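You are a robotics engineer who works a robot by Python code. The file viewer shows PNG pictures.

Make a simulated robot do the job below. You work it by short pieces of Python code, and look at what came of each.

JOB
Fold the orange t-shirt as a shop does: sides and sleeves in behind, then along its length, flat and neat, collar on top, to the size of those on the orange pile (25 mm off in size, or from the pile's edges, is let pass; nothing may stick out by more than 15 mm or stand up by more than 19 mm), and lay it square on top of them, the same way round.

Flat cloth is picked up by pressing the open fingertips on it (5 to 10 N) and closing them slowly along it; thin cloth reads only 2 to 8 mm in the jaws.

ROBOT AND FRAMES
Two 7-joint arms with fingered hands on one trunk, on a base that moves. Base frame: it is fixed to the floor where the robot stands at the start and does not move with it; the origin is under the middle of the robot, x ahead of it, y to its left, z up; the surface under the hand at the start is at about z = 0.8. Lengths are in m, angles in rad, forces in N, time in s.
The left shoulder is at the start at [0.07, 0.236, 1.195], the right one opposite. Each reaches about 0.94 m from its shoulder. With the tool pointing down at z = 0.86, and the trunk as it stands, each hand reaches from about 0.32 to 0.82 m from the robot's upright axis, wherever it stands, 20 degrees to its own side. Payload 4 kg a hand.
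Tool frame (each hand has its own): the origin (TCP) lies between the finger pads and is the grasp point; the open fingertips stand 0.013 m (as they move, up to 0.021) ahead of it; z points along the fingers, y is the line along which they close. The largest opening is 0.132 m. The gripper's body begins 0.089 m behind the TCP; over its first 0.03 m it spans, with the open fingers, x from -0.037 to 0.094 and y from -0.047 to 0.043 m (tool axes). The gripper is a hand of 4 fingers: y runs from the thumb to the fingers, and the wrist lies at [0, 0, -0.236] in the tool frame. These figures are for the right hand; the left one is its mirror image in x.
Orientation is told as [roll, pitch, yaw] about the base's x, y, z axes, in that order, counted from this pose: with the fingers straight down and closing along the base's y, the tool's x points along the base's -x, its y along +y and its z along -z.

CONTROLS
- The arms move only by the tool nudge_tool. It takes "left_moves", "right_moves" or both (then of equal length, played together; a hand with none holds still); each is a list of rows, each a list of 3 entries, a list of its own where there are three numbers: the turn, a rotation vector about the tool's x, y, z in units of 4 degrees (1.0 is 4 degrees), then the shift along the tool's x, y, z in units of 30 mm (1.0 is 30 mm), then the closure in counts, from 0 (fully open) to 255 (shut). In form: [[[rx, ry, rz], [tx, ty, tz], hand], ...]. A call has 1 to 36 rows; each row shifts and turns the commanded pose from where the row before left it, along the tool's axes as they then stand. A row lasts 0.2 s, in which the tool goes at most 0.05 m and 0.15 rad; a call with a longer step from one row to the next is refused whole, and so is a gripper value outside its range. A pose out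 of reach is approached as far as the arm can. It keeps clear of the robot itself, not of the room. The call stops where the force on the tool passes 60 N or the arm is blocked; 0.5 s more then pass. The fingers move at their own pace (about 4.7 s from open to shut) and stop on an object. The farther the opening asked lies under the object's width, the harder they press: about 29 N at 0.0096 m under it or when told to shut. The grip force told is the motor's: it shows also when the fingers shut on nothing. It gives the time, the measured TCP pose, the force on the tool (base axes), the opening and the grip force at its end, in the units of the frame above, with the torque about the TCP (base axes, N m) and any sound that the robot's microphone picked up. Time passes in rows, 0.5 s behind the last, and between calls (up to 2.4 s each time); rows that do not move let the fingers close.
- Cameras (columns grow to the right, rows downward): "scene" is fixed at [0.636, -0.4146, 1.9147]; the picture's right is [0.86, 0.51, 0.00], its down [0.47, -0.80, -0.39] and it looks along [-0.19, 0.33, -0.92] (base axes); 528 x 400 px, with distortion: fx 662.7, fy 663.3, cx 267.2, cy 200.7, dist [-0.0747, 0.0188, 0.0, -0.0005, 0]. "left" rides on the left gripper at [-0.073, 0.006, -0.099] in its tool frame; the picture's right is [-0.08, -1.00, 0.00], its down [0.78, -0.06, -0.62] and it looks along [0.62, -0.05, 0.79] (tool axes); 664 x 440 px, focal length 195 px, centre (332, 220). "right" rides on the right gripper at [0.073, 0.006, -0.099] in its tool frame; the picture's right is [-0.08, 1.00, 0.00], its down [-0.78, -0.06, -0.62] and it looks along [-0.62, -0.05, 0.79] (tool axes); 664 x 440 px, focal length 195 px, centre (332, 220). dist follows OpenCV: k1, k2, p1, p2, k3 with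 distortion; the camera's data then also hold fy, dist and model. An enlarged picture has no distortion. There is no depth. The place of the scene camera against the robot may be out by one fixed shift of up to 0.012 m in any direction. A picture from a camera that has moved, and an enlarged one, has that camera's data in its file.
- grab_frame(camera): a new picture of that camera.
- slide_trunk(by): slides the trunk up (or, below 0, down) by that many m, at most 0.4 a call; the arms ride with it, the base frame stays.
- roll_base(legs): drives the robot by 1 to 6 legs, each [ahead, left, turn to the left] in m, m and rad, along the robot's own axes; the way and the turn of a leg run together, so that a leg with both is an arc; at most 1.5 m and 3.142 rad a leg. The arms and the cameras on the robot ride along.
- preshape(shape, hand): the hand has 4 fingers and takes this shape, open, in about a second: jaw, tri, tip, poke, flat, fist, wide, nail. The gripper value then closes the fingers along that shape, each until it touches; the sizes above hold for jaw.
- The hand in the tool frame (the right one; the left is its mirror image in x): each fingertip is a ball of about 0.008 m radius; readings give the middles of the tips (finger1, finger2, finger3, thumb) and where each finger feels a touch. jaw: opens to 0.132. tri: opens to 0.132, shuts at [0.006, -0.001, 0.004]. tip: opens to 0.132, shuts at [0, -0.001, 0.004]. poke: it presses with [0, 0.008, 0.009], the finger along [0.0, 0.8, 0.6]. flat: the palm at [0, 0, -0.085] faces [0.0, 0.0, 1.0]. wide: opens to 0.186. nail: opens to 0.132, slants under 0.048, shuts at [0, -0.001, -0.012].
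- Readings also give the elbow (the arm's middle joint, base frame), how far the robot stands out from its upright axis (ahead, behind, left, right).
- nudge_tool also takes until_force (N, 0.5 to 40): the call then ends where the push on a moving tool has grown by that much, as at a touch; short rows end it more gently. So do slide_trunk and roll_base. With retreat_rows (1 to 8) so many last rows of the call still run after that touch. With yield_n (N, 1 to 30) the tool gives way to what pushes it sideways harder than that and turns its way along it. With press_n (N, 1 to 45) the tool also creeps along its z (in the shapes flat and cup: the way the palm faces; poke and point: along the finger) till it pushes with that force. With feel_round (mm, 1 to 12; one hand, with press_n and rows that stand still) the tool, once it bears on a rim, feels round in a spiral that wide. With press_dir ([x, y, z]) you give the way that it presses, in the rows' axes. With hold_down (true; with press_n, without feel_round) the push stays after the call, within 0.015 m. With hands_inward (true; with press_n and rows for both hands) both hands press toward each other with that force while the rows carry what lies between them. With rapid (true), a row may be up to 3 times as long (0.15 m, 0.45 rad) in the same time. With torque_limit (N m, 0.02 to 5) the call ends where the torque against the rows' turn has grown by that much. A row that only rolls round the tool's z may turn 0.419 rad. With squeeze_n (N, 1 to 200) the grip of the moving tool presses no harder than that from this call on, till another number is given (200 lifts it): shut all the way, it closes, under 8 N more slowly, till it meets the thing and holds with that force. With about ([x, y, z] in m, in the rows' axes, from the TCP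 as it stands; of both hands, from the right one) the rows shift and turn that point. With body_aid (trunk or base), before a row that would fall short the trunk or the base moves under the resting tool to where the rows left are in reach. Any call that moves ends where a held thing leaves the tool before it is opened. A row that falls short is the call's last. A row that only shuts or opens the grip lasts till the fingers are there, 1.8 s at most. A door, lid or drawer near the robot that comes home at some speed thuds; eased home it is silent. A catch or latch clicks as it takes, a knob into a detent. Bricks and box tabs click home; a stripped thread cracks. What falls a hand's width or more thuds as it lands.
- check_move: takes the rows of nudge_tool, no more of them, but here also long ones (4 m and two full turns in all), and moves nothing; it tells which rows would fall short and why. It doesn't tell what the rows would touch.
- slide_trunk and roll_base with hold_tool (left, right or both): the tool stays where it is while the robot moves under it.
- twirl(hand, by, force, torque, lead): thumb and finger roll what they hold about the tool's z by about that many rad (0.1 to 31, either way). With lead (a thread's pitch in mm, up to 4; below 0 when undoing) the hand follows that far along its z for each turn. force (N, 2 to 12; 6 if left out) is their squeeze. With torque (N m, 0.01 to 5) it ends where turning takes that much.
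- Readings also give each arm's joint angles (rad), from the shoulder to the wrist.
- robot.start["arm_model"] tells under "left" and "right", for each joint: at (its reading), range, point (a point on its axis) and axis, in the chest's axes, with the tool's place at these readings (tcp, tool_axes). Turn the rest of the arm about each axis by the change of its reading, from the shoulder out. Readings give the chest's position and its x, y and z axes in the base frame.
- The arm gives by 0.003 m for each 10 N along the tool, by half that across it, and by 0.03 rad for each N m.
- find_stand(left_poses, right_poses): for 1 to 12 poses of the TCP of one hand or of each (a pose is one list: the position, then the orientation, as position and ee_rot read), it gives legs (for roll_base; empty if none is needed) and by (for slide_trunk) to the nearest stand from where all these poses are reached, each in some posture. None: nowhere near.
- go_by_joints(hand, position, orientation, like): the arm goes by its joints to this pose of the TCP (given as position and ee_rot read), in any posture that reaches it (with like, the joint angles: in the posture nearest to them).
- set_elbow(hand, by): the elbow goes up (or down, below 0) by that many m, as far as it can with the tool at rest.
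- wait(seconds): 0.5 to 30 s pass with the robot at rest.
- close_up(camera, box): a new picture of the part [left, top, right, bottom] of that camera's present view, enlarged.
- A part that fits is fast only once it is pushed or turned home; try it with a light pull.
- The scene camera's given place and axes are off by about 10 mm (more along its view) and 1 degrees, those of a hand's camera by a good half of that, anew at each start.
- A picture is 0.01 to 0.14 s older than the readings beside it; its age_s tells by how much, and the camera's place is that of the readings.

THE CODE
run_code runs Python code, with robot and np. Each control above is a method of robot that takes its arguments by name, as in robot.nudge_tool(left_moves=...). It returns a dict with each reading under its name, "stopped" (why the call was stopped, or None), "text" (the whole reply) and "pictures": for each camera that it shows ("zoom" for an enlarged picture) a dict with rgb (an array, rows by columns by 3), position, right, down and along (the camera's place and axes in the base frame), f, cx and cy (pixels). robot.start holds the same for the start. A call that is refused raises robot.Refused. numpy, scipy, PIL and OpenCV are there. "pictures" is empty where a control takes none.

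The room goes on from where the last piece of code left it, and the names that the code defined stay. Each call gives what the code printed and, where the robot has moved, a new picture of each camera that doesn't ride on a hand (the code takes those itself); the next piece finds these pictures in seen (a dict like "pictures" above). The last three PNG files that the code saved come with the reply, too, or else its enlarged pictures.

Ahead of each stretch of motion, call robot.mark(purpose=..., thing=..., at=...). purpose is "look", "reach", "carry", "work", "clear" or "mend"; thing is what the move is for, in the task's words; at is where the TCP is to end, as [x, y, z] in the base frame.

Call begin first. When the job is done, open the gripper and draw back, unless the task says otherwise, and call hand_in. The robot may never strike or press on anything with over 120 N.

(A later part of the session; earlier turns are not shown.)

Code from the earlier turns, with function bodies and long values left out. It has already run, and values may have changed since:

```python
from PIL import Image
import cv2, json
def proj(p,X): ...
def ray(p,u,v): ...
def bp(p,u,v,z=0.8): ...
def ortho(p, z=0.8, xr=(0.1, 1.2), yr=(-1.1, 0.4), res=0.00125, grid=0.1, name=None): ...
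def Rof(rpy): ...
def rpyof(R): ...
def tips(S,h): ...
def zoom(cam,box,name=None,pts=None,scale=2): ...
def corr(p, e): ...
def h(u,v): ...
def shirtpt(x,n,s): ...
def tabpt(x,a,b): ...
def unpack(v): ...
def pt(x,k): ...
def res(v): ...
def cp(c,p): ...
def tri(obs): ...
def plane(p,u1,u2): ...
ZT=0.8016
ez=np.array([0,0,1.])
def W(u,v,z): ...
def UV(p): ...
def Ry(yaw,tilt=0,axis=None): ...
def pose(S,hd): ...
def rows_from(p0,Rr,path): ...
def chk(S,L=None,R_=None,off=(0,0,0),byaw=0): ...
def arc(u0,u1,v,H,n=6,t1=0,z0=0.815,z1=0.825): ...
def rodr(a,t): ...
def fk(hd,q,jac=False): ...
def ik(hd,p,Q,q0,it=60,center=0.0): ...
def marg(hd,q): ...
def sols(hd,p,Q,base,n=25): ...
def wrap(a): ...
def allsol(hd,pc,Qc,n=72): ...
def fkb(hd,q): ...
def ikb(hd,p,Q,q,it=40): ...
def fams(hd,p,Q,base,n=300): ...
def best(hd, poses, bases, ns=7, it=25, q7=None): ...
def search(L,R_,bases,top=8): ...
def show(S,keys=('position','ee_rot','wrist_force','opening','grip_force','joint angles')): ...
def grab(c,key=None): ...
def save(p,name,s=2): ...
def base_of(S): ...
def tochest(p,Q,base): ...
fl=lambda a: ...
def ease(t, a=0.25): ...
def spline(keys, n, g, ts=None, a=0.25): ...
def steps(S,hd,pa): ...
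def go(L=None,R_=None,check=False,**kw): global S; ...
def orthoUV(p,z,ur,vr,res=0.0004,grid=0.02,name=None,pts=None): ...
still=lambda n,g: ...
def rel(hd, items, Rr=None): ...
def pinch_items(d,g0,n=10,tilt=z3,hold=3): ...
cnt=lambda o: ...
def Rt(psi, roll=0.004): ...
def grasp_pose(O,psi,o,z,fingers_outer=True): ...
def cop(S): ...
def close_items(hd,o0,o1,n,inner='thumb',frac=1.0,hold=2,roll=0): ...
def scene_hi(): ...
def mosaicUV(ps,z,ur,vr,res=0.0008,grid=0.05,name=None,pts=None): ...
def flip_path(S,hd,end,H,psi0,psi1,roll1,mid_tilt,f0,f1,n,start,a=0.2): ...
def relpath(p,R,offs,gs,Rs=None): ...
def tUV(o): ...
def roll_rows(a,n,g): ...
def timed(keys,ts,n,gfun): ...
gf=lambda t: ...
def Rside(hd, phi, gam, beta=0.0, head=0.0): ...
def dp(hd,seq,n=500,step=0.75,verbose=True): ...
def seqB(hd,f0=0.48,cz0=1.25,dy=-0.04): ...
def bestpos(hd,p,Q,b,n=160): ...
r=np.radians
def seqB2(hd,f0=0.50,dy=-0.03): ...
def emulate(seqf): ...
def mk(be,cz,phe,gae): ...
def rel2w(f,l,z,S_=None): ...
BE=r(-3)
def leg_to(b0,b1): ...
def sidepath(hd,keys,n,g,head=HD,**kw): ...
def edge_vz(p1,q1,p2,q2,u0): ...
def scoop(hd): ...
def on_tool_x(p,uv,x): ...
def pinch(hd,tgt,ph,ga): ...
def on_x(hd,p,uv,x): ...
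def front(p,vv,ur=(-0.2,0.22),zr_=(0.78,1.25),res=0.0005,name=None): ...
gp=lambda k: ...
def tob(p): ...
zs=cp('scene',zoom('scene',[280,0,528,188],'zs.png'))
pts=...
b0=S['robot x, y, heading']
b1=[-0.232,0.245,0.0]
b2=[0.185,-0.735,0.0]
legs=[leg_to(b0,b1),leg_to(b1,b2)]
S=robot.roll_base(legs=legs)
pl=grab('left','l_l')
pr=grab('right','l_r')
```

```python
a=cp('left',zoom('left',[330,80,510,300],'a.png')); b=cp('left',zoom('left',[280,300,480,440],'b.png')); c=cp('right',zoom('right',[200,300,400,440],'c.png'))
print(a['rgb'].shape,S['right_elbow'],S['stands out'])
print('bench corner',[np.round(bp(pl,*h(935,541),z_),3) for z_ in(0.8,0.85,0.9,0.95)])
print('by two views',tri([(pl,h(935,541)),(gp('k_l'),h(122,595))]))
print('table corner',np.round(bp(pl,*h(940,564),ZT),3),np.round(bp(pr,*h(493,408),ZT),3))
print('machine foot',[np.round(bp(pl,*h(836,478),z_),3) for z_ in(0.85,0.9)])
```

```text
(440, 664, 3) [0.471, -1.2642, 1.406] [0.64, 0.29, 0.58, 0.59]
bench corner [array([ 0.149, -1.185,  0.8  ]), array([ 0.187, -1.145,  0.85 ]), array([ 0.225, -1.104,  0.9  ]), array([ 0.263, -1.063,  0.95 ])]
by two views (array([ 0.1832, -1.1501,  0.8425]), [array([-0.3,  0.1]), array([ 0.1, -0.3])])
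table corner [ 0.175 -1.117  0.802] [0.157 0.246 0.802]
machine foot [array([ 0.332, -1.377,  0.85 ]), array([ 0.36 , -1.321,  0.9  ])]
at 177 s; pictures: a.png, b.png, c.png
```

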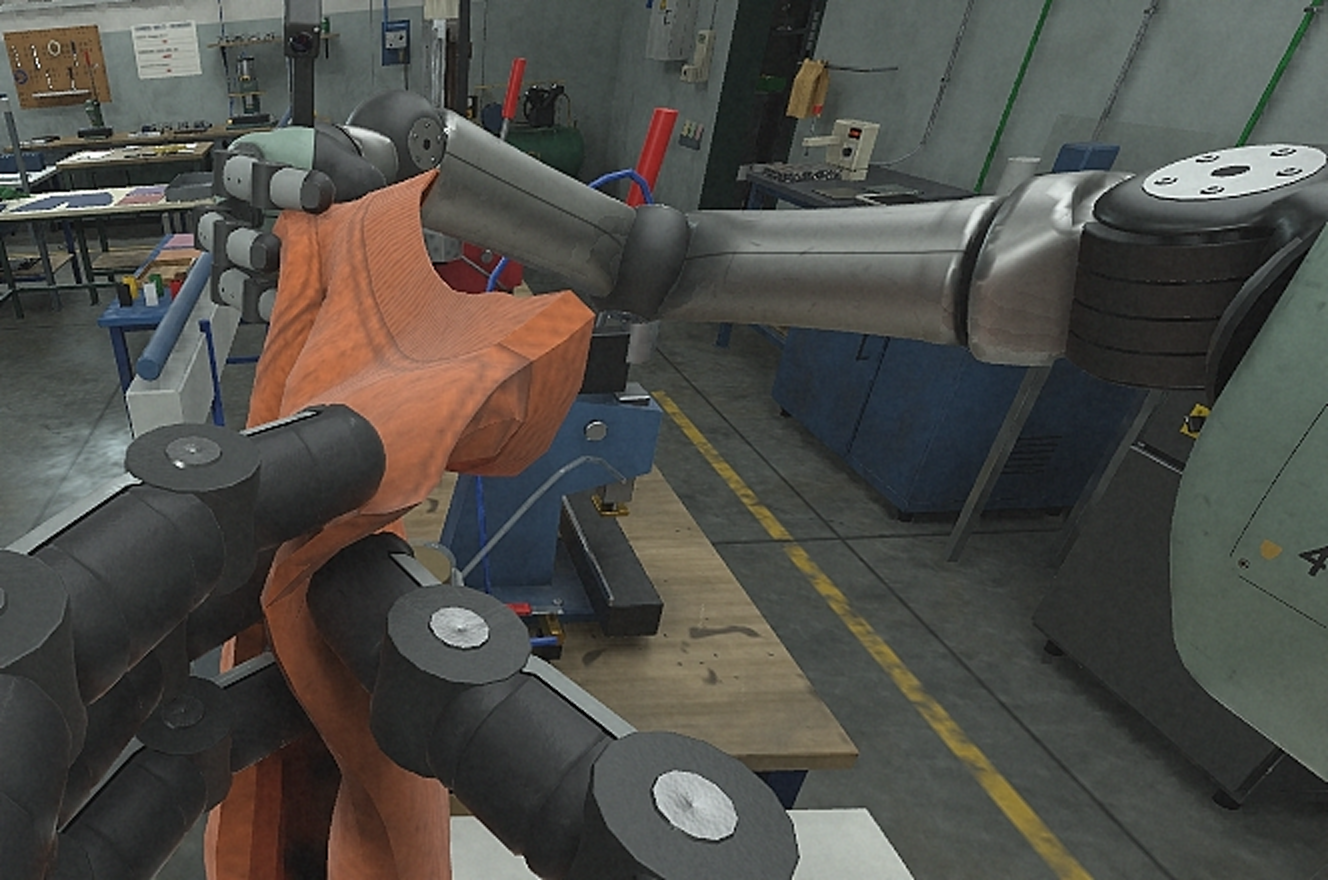

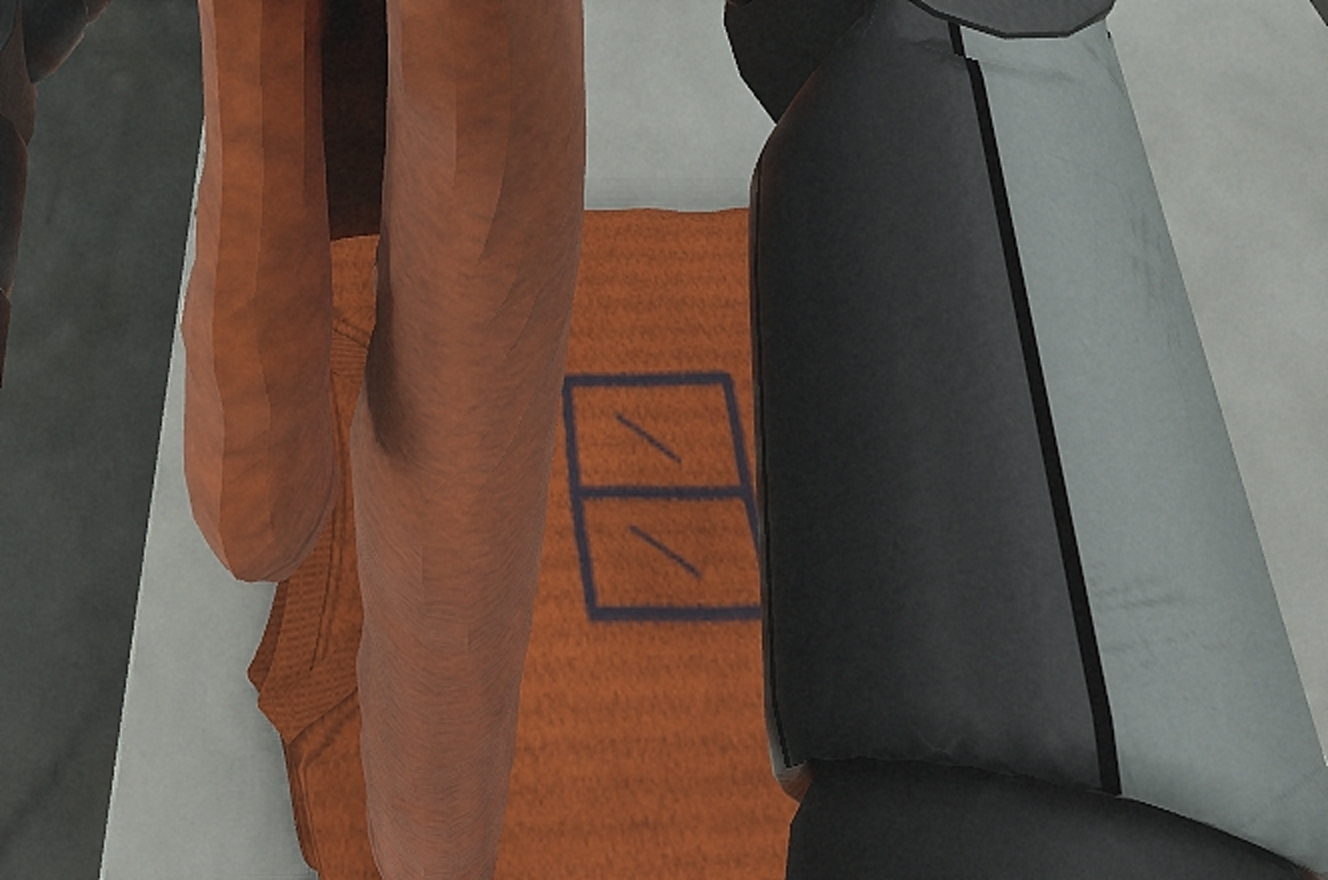

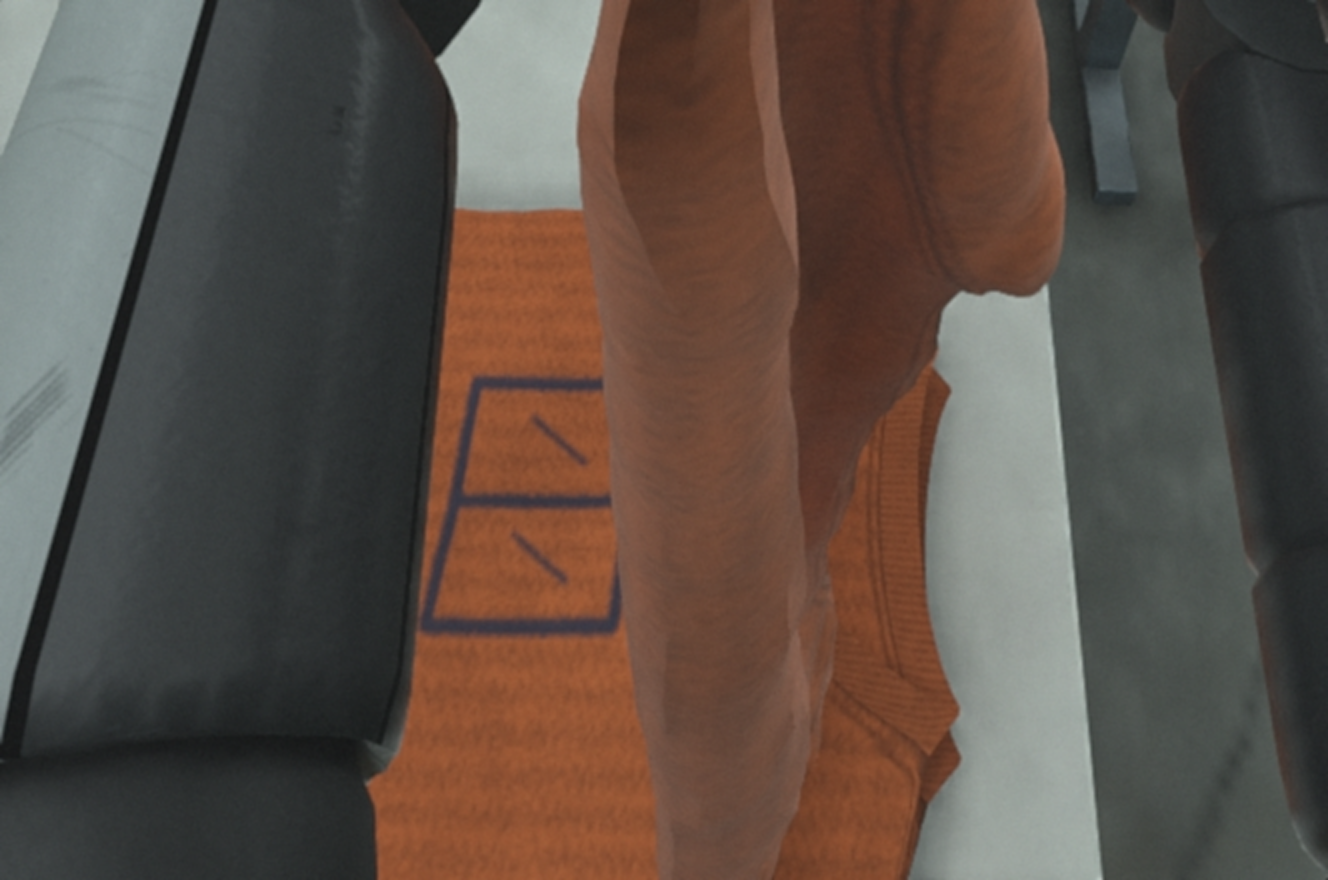

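```python
print('machine column foot',np.round(bp(a,*h(550,585),0.86),3),'anvil front',np.round(bp(a,*h(655,632),0.8425),3),'anvil back',np.round(bp(a,*h(610,500),0.88),3))
def at_y(p,uv,y):
    d=ray(p,*uv); return np.round(p['position']+d*(y-p['position'][1])/d[1],3)
for y_ in(-1.45,-1.5): print('head',at_y(a,h(660,410),y_),'handle',at_y(a,h(665,110),y_))
F={'print far-right':[(b,(566,377)),(c,(620,632))],'print far-left':[(b,(592,618)),(c,(604,378))],'print near-right':[(b,(727,374)),(c,(422,632))]}
for k,o in F.items(): print(k,[np.round(bp(p,*h(*q),0.835),4) for p,q in o],tri([(p,h(*q)) for p,q in o]))
print('L: right side',[np.round(bp(b,*h(*q),0.83),4) for q in((590,210),(745,209))],'left collar tip',np.round(bp(b,*h(258,705),0.822),4),np.round(bp(b,*h(248,675),0.812),4),'corner',np.round(bp(b,*h(308,865),0.822),4),'table edge',[np.round(bp(b,*h(*q),ZT),4) for q in((204,120),(100,878))])
print('R: left side',[np.round(bp(c,*h(*q),0.83),4) for q in((458,210),(580,210))],'right collar tip',np.round(bp(c,*h(959,712),0.822),4),'left collar tip',np.round(bp(c,*h(950,388),0.812),4),'table edge',[np.round(bp(c,*h(*q),ZT),4) for q in((1048,288),(1101,878))])
print('table near edge L',[np.round(bp(pl,*h(*q),ZT),4) for q in((940,564),(1150,878))],'R',[np.round(bp(pr,*h(*q),ZT),4) for q in((493,408),(158,878))])
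d_=cp('left',zoom('left',[300,190,390,280],'a.png')); e_=cp('right',zoom('right',[280,80,400,160],'b.png')); f_=cp('right',zoom('right',[280,180,380,280],'c.png'))
```

```text
machine column foot [ 0.453 -1.492  0.86 ] anvil front [ 0.326 -1.393  0.843] anvil back [ 0.305 -1.696  0.88 ]
head [ 0.358 -1.45   1.161] handle [ 0.413 -1.45   1.493]
head [ 0.336 -1.5    1.137] handle [ 0.395 -1.5    1.487]
print far-right [array([ 0.7019, -0.8007,  0.835 ]), array([ 0.6872, -0.8215,  0.835 ])] (array([ 0.6915, -0.8143,  0.7973]), [array([ 7. , -0.7]), array([ 8.2, -0.1])])
print far-left [array([ 0.7018, -0.7037,  0.835 ]), array([ 0.6615, -0.723 ,  0.835 ])] (array([ 0.679 , -0.7126,  0.8071]), [array([21.3, -3.9]), array([19.7, -1.1])])
print near-right [array([ 0.6172, -0.8009,  0.835 ]), array([ 0.5976, -0.8238,  0.835 ])] (array([ 0.5995, -0.8163,  0.7946]), [array([ 9.2, -1.5]), array([11.,  0.])])
L: right side [array([ 0.677 , -0.8871,  0.83  ]), array([ 0.5868, -0.8858,  0.83  ])] left collar tip [ 0.8585 -0.6768  0.822 ] [ 0.8654 -0.6889  0.812 ] corner [ 0.8329 -0.6272  0.822 ] table edge [array([ 0.9203, -0.962 ,  0.8016]), array([ 0.9267, -0.6254,  0.8016])]
R: left side [array([ 0.5623, -0.6422,  0.83  ]), array([ 0.6318, -0.6395,  0.83  ])] right collar tip [ 0.8436 -0.8421  0.822 ] left collar tip [ 0.8456 -0.7142  0.812 ] table edge [array([ 0.9063, -0.6593,  0.8016]), array([ 0.9055, -0.8894,  0.8016])]
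table near edge L [array([ 0.1751, -1.1173,  0.8016]), array([ 0.179 , -0.6288,  0.8016])] R [array([0.1569, 0.2457, 0.8016]), array([ 0.1465, -0.9033,  0.8016])]
at 177 s; pictures: a.png, b.png, c.png
```

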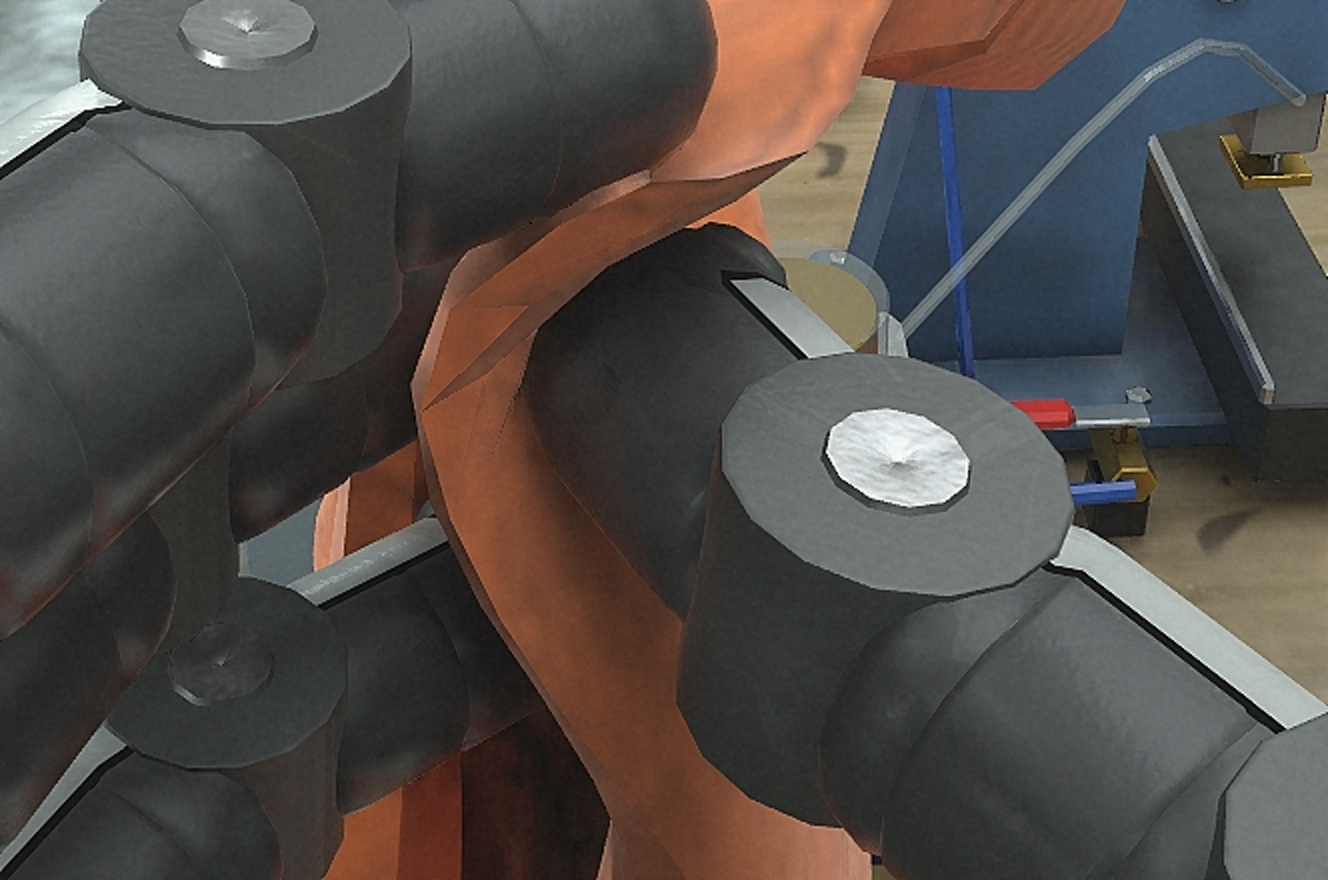

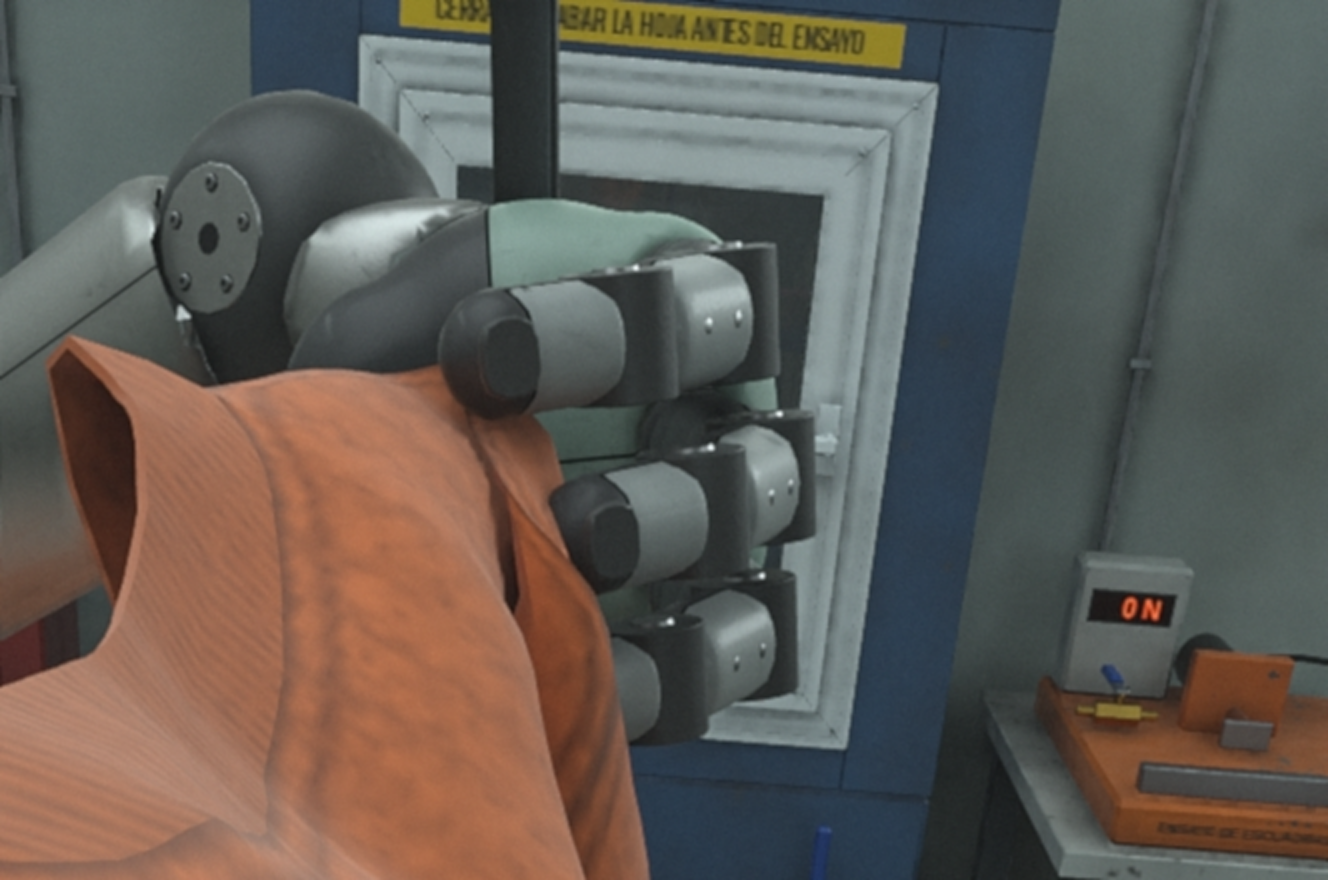

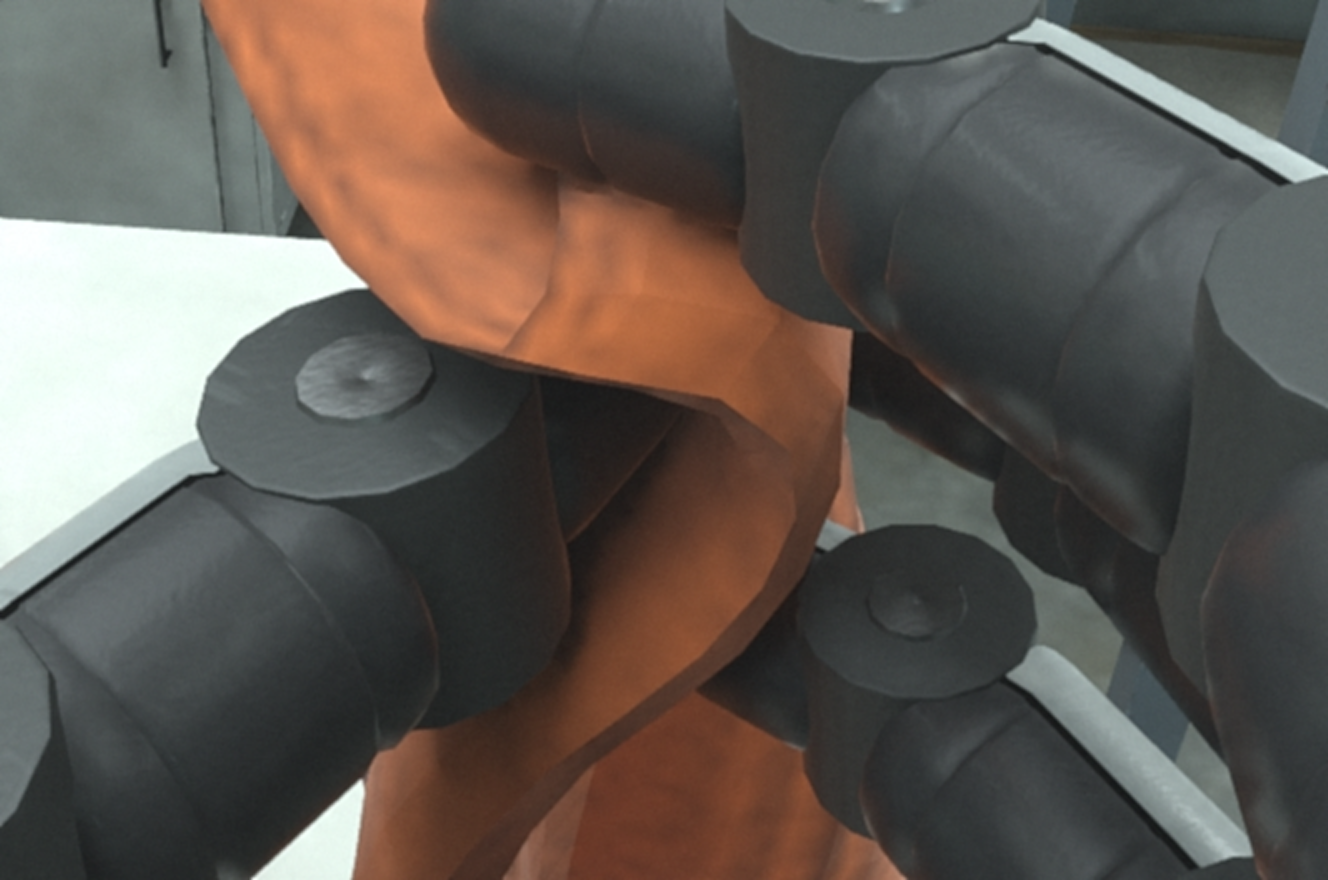

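```python
PY=0.013
ex=np.array([np.cos(PY),np.sin(PY),0]); ey=np.array([-np.sin(PY),np.cos(PY),0]); PC=np.array([0.68,-0.763,0])
def PW(x,l,z): return PC+(x-0.68)*ex+l*ey+z*ez
def PU(p): d=np.asarray(p)-PC; return np.array([0.68+d@ex,d@ey,d[2]])
OFF=0.0035; HW=0.118; DS=0.004
def key(hd,x,z,ph,ga,dl=0.0,hw=None):
    s=1 if hd=='left' else -1; hw=HW if hw is None else hw
    top=np.array([-np.cos(r(ph)),0,np.sin(r(ph))])*(s*DS/2)
    return (PW(x+top[0],OFF+dl+s*hw,z+top[2]),Rside(hd,r(ph),r(ga),BE,PY))
def lay(keys,n,g=255,a=0.25):
    return [spline([pose(S,hd)]+[key(hd,*k) for k in keys],n,g,a=a) for hd in('left','right')]
full_=[(0.85,1.505,86,4),(0.80,1.457,86,5),(0.68,1.347,86,5),(0.60,1.27,86,5),(0.545,1.21,88,5),(0.525,1.17,90,4),(0.535,1.15+0.0,92,3)]
kw={hd+'_moves':rows_from(*pose(S,hd),[key(hd,*k)+(255,) for k in full_]) for hd in('left','right')}
print(robot.check_move(**kw)['text'][:600])
for dz in(0.06,0.09,0.12):
    more=[(0.58,1.105,98,3),(0.66,1.025,108,4),(0.74,0.94,128,10),(0.785,0.89,150,20),(0.809,0.862,172,32)]
    kw={hd+'_moves':rows_from(*pose(S,hd),[key(hd,*k)+(255,) for k in full_[:5]]+[key(hd,k[0],k[1]+dz,*k[2:])+(255,) for k in full_[5:]+more]) for hd in('left','right')}
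    print(dz,robot.check_move(**kw)['text'][:600])
for hd in('left','right'): print(PU(pose(S,hd)[0]))
```

```text
every row is in reach
left fingertips at the last pose, as now bent (base frame): [[0.534, -0.646, 1.175], [0.544, -0.649, 1.151], [0.534, -0.645, 1.129], [0.525, -0.645, 1.152]]
right fingertips at the last pose, as now bent (base frame): [[0.531, -0.874, 1.171], [0.548, -0.869, 1.148], [0.532, -0.872, 1.125], [0.528, -0.872, 1.149]]
0.06 left hand would fall short: row 12 (row 12: joint 7 at its end (1 is at the shoulder); short by 0.011 m and 0.122 rad; another posture of the arm reaches the last pose; with body_aid the robot looks for a place from which the rows are in reach)
right hand would fall short: row 12 (row 12: joint 7 at its end (1 is at the shoulder); short by 0.008 m and 0.087 rad; another posture of the arm reaches the last pose; with body_aid the robot looks for a place from which the rows are in reach)
left fingertips at the last pose, as now bent (base frame): [[0.832, -0.642, 0.923], [0.811, -0.639, 0.909], 
0.09 every row is in reach
left fingertips at the last pose, as now bent (base frame): [[0.832, -0.642, 0.953], [0.811, -0.639, 0.939], [0.787, -0.64, 0.945], [0.808, -0.645, 0.957]]
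right fingertips at the last pose, as now bent (base frame): [[0.829, -0.868, 0.959], [0.809, -0.875, 0.938], [0.784, -0.87, 0.948], [0.806, -0.867, 0.956]]
0.12 every row is in reach
left fingertips at the last pose, as now bent (base frame): [[0.832, -0.642, 0.983], [0.811, -0.638, 0.969], [0.787, -0.639, 0.975], [0.808, -0.645, 0.987]]
right fingertips at the last pose, as now bent (base frame): [[0.829, -0.868, 0.989], [0.809, -0.874, 0.968], [0.784, -0.87, 0.978], [0.806, -0.867, 0.986]]
[0.7623 0.1285 1.5249]
[ 0.7612 -0.1074  1.5239]
at 177 s; pictures: scene
```

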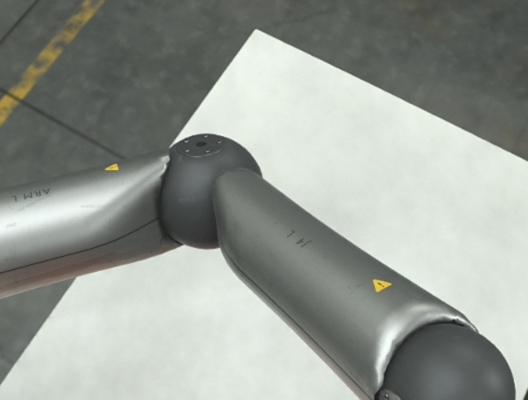

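```python
L,R_=lay([(0.848,1.508,86,7)],9)
robot.mark(purpose='carry',thing='orange t-shirt',at=fl(L[-1][0]))
go(L,R_)
b=cp('left',zoom('left',[260,300,460,440],'b.png')); c=cp('right',zoom('right',[200,300,400,440],'c.png'))
```

```text
t 179.2 stopped None base [0.1778, -0.7648, 0.012] chest [0.186, -0.7614, 1.4551]
  left uv [ 0.3075 -0.6271  1.5105] {'position': [0.8455, -0.6357, 1.5105], 'ee_rot': [0.801, -1.475, -2.36], 'wrist_force': [0.0, 0.0, -1.0], 'opening': 0.0, 'grip_force': 12.1, 'joint angles': [1.545, 0.728, -1.073, 1.115, -0.991, 1.051, 2.471]}
  right uv [ 0.3174 -0.8638  1.5067] {'position': [0.8486, -0.8726, 1.5067], 'ee_rot': [0.796, 1.471, -0.759], 'wrist_force': [1.2, 1.4, -0.3], 'opening': 0.0, 'grip_force': 11.6, 'joint angles': [1.578, 0.763, -1.196, 1.159, -0.81, 1.1, 2.594]}
  extra {"left joints allow a turn about the tool's z of": [6.283, -0.873], "right joints allow a turn about the tool's z of": [0.873, -6.283]}
at 181 s; pictures: scene, b.png, c.png
```

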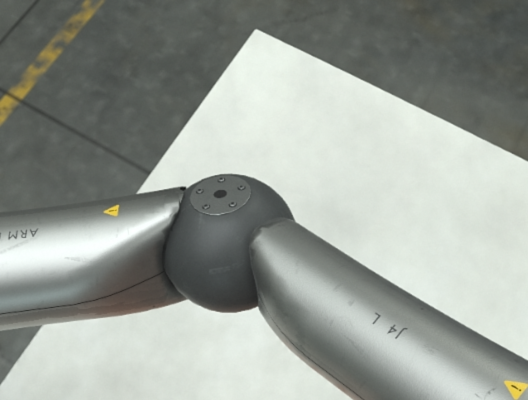

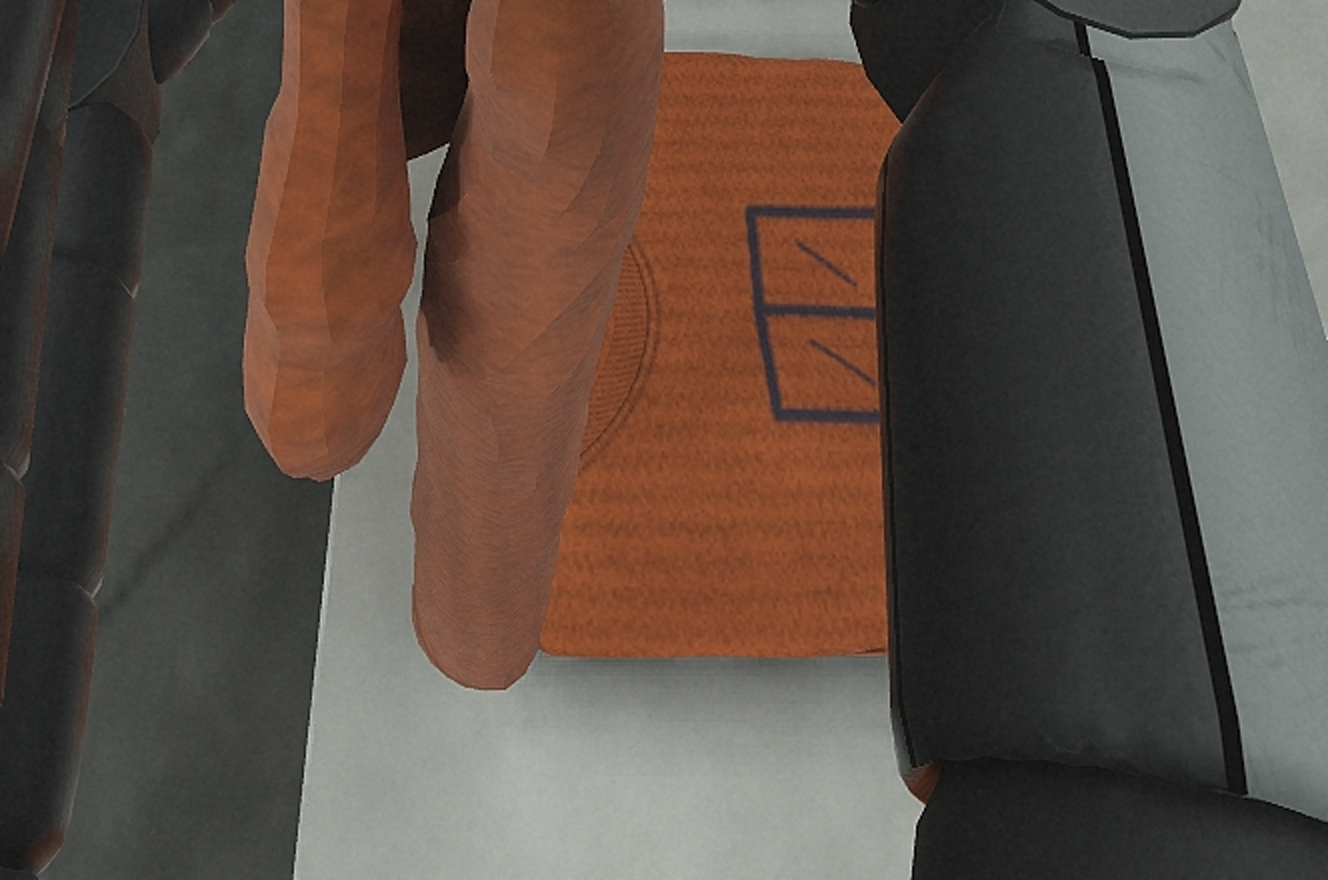

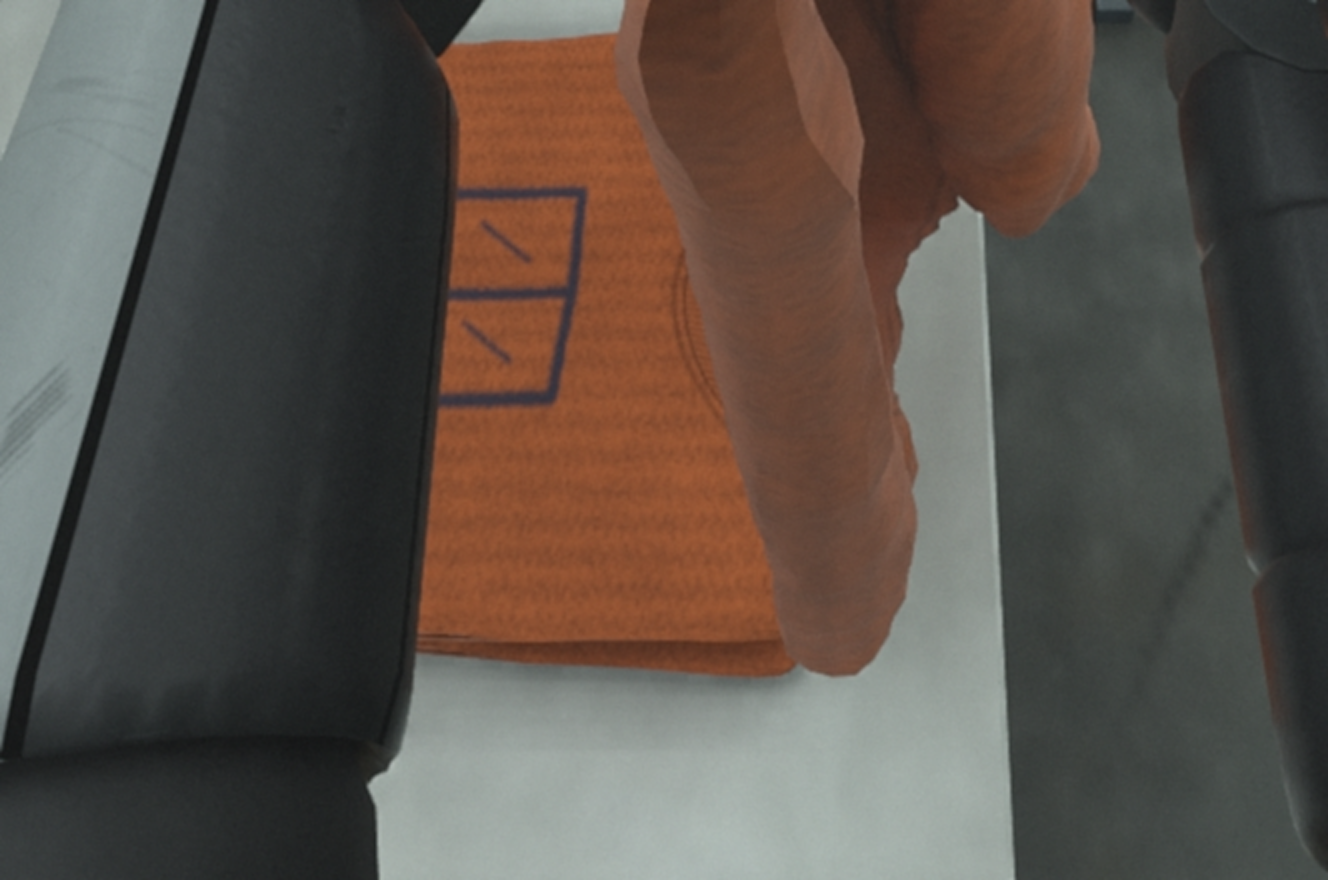

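```python
def B(p,qs,z): return [tuple(float(v) for v in np.round(PU(bp(p,*h(*q),z))[:2],3)) for q in qs]
print('L hem',B(b,[(490,690),(413,600),(545,620)],0.855),'pile left',B(b,[(560,657),(880,656)],0.825),'pile right',B(b,[(670,53),(860,62)],0.828),'print',B(b,[(747,207),(776,420)],0.835))
print('R hem',B(c,[(840,676),(915,520),(775,600)],0.855),'pile right',B(c,[(775,639),(425,634)],0.828),B(c,[(780,676),(425,655)],0.812),'pile left',B(c,[(455,44),(615,34)],0.828),'print',B(c,[(556,402),(587,187)],0.835))
for i in range(3):
    q=grab('left'); m=q['rgb'].astype(int); o=(m[...,0]-m[...,2]>30); row=np.where(o[405,280:420])[0]; print(row.min() if len(row) else None,row.max() if len(row) else None, np.where(o[300:,330:340].any(1))[0].max())
```

```text
L hem [(0.848, 0.162), (0.883, 0.133), (0.824, 0.14)] pile left [(0.816, 0.149), (0.67, 0.148)] pile right [(0.738, -0.124), (0.621, -0.119)] print [(0.704, -0.035), (0.704, 0.062)]
R hem [(0.83, -0.161), (0.864, -0.109), (0.801, -0.136)] pile right [(0.8, -0.147), (0.641, -0.145)] [(0.802, -0.158), (0.638, -0.151)] pile left [(0.589, 0.121), (0.686, 0.127)] print [(0.686, -0.06), (0.685, 0.038)]
42 57 109
42 57 109
42 57 109
at 181 s; pictures: none, as the robot has not moved
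```

```python
L,R_=lay([(0.857,1.494,86,7),(0.853,1.478,86,7),(0.832,1.463,85,7),(0.79,1.433,84,6),(0.70,1.352,84,5)],18,a=0.2)
go(L,R_,check=True)
robot.mark(purpose='carry',thing='orange t-shirt',at=fl(L[-1][0]))
go(L,R_)
b=cp('left',zoom('left',[220,280,460,440],'b.png')); c=cp('right',zoom('right',[200,280,440,440],'c.png'))
```

```text
[(np.float64(0.016), np.float64(0.011)), (np.float64(0.016), np.float64(0.011))]
every row is in reach
t 185.4 stopped None base [0.1778, -0.7648, 0.012] chest [0.1846, -0.7614, 1.4547]
  left uv [ 0.1605 -0.6363  1.3532] {'position': [0.6983, -0.6407, 1.3532], 'ee_rot': [1.227, -1.456, -2.801], 'wrist_force': [0.2, -0.1, -0.7], 'opening': 0.0, 'grip_force': 11.6, 'joint angles': [0.803, 1.065, -0.723, 1.836, -0.654, 0.855, 2.522]}
  right uv [ 0.1701 -0.8726  1.3499] {'position': [0.7011, -0.8772, 1.3499], 'ee_rot': [1.178, 1.464, -0.37], 'wrist_force': [1.3, 1.2, -0.4], 'opening': 0.0, 'grip_force': 12.0, 'joint angles': [0.935, 1.141, -0.951, 1.841, -0.468, 0.895, 2.606]}
  extra {"left joints allow a turn about the tool's z of": [5.76, -0.524], "right joints allow a turn about the tool's z of": [0.524, -5.934]}
at 186 s; pictures: scene, b.png, c.png
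```

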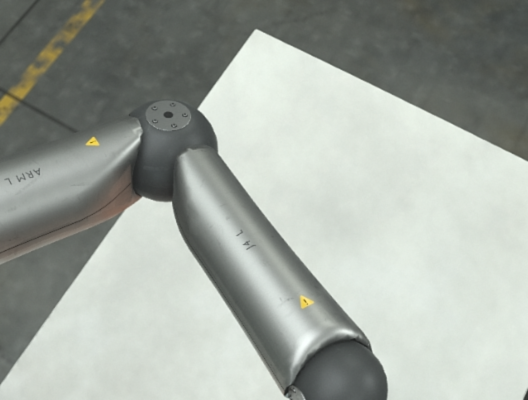

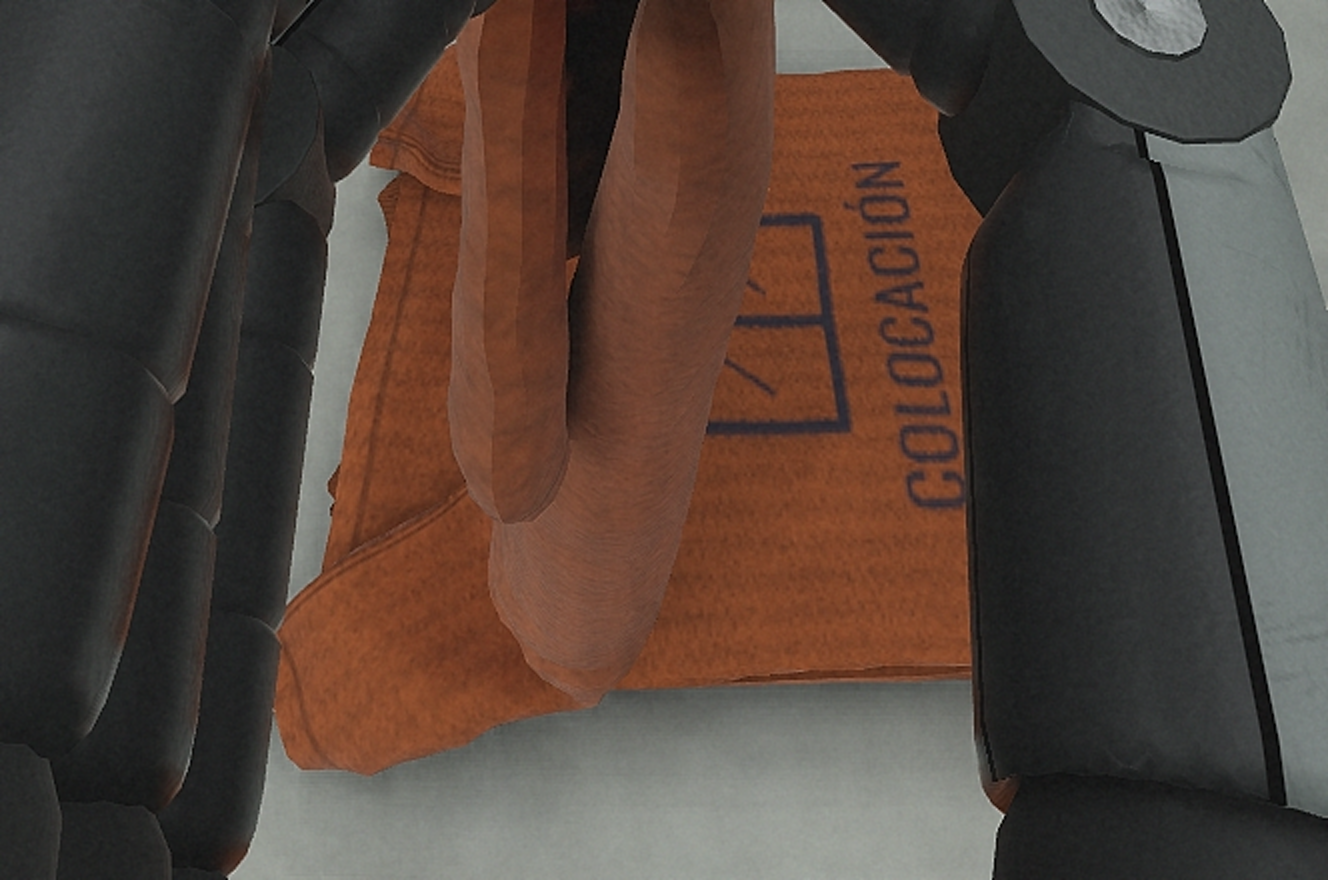

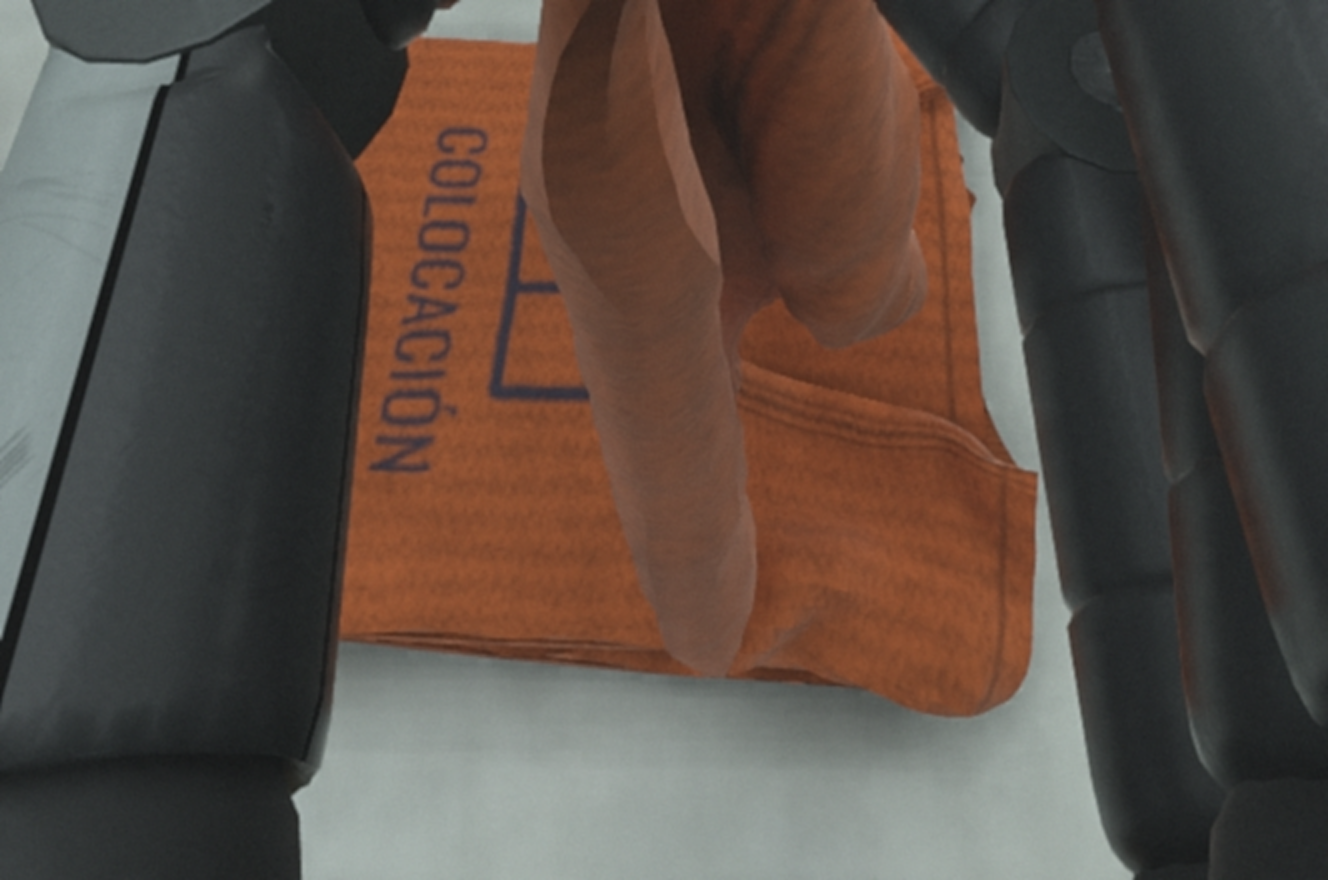

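```python
def orthoP(p,z,xr=(0.44,0.92),lr=(-0.22,0.22),res=0.0006,sh=(0,0),grid=0.05):
    xs=np.arange(xr[1],xr[0],-res); ls=np.arange(lr[1],lr[0],-res); L_,X_=np.meshgrid(ls,xs)
    Wd=PC+(X_[...,None]+sh[0]-0.68)*ex+(L_[...,None]+sh[1])*ey+z*ez
    uv,zz=proj(p,Wd); uv[zz<0.02]=-10
    im=cv2.remap(np.ascontiguousarray(p['rgb']),uv[...,0].astype(np.float32),uv[...,1].astype(np.float32),cv2.INTER_CUBIC); o=im.copy()
    for x in np.arange(np.ceil(xr[0]/grid)*grid,xr[1],grid):
        k=int(round((xr[1]-x)/res)); cv2.line(o,(0,k),(im.shape[1],k),(0,255,255),1)
        for I in(im,o): cv2.putText(I,f'{x:.2f}',(2,k-2),0,0.4,(0,0,255),1)
    for y in np.arange(np.ceil(lr[0]/grid)*grid,lr[1],grid):
        k=int(round((lr[1]-y)/res)); cv2.line(o,(k,0),(k,im.shape[0]),(0,255,255),1)
        for I in(im,o): cv2.putText(I,f'{y:.2f}',(k+2,12),0,0.4,(0,0,255),1)
    return cv2.addWeighted(im,0.75,o,0.25,0)
def pair(b,c,z,name='o.png',k=1.0,**kw):
    Image.fromarray(np.hstack([orthoP(b,z,sh=(0.007*k,0.009*k),**kw),orthoP(c,z,sh=(-0.007*k,-0.009*k),**kw)])).save(name)
pair(b,c,0.83,xr=(0.55,0.92))
```

```text
at 186 s; pictures: o.png
```

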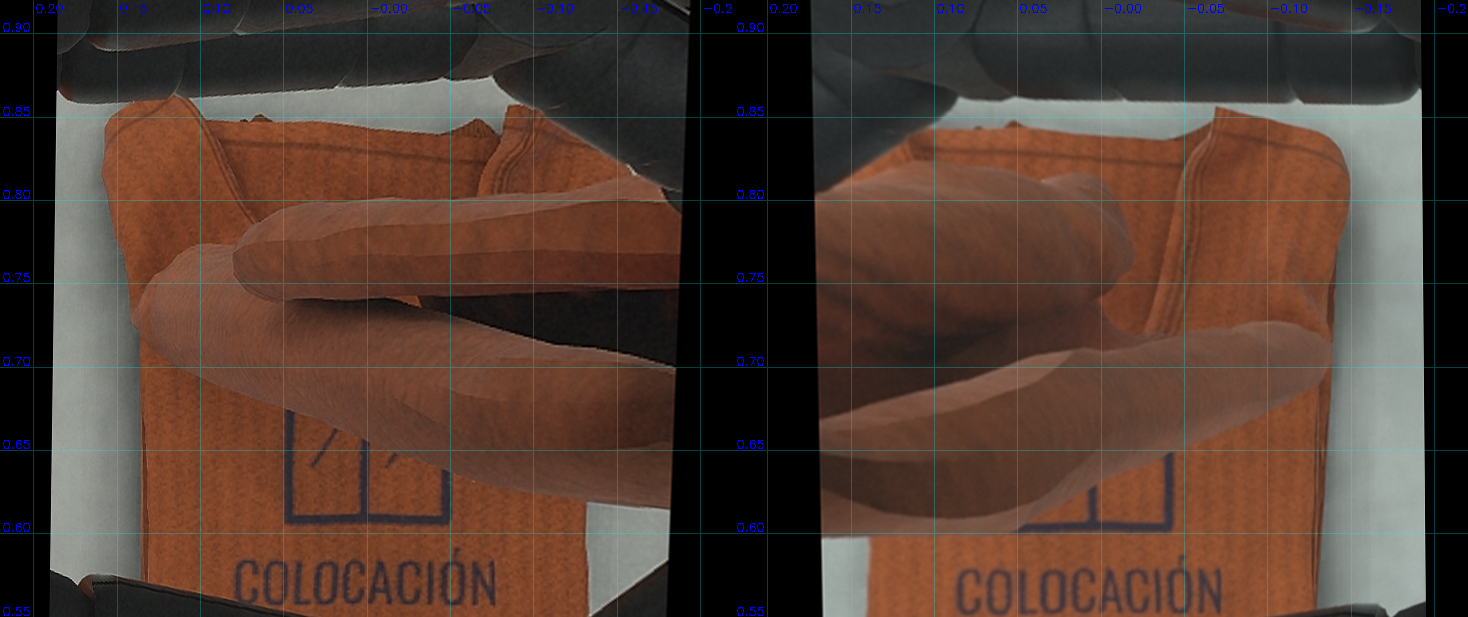

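```python
L,R_=lay([(0.615,1.35,80,5)],9,a=0.3)
robot.mark(purpose='carry',thing='orange t-shirt',at=fl(L[-1][0]))
go(L,R_)
b=cp('left',zoom('left',[200,270,440,440],'b.png')); c=cp('right',zoom('right',[220,270,460,440],'c.png')); pair(b,c,0.83,xr=(0.55,0.92))
print(S['right_elbow'],S['stands out'])
```

```text
t 188.4 stopped None base [0.1778, -0.7648, 0.012] chest [0.1834, -0.7611, 1.4551]
  left uv [ 0.075  -0.6416  1.3521] {'position': [0.6127, -0.6435, 1.3521], 'ee_rot': [1.388, -1.398, -2.953], 'wrist_force': [0.4, -0.2, -0.7], 'opening': 0.0, 'grip_force': 12.2, 'joint angles': [0.517, 1.29, -0.602, 2.147, -0.379, 0.798, 2.588]}
  right uv [ 0.086  -0.8762  1.3479] {'position': [0.6169, -0.8783, 1.3479], 'ee_rot': [1.391, 1.396, -0.152], 'wrist_force': [1.5, 1.3, -0.1], 'opening': 0.0, 'grip_force': 12.3, 'joint angles': [0.733, 1.356, -0.888, 2.122, -0.255, 0.845, 2.609]}
  extra {"left joints allow a turn about the tool's z of": [5.585, -0.524], "right joints allow a turn about the tool's z of": [0.349, -5.585]}
[0.336, -1.329, 1.3961] [0.49, 0.29, 0.64, 0.65]
at 189 s; pictures: scene, b.png, c.png, o.png
```

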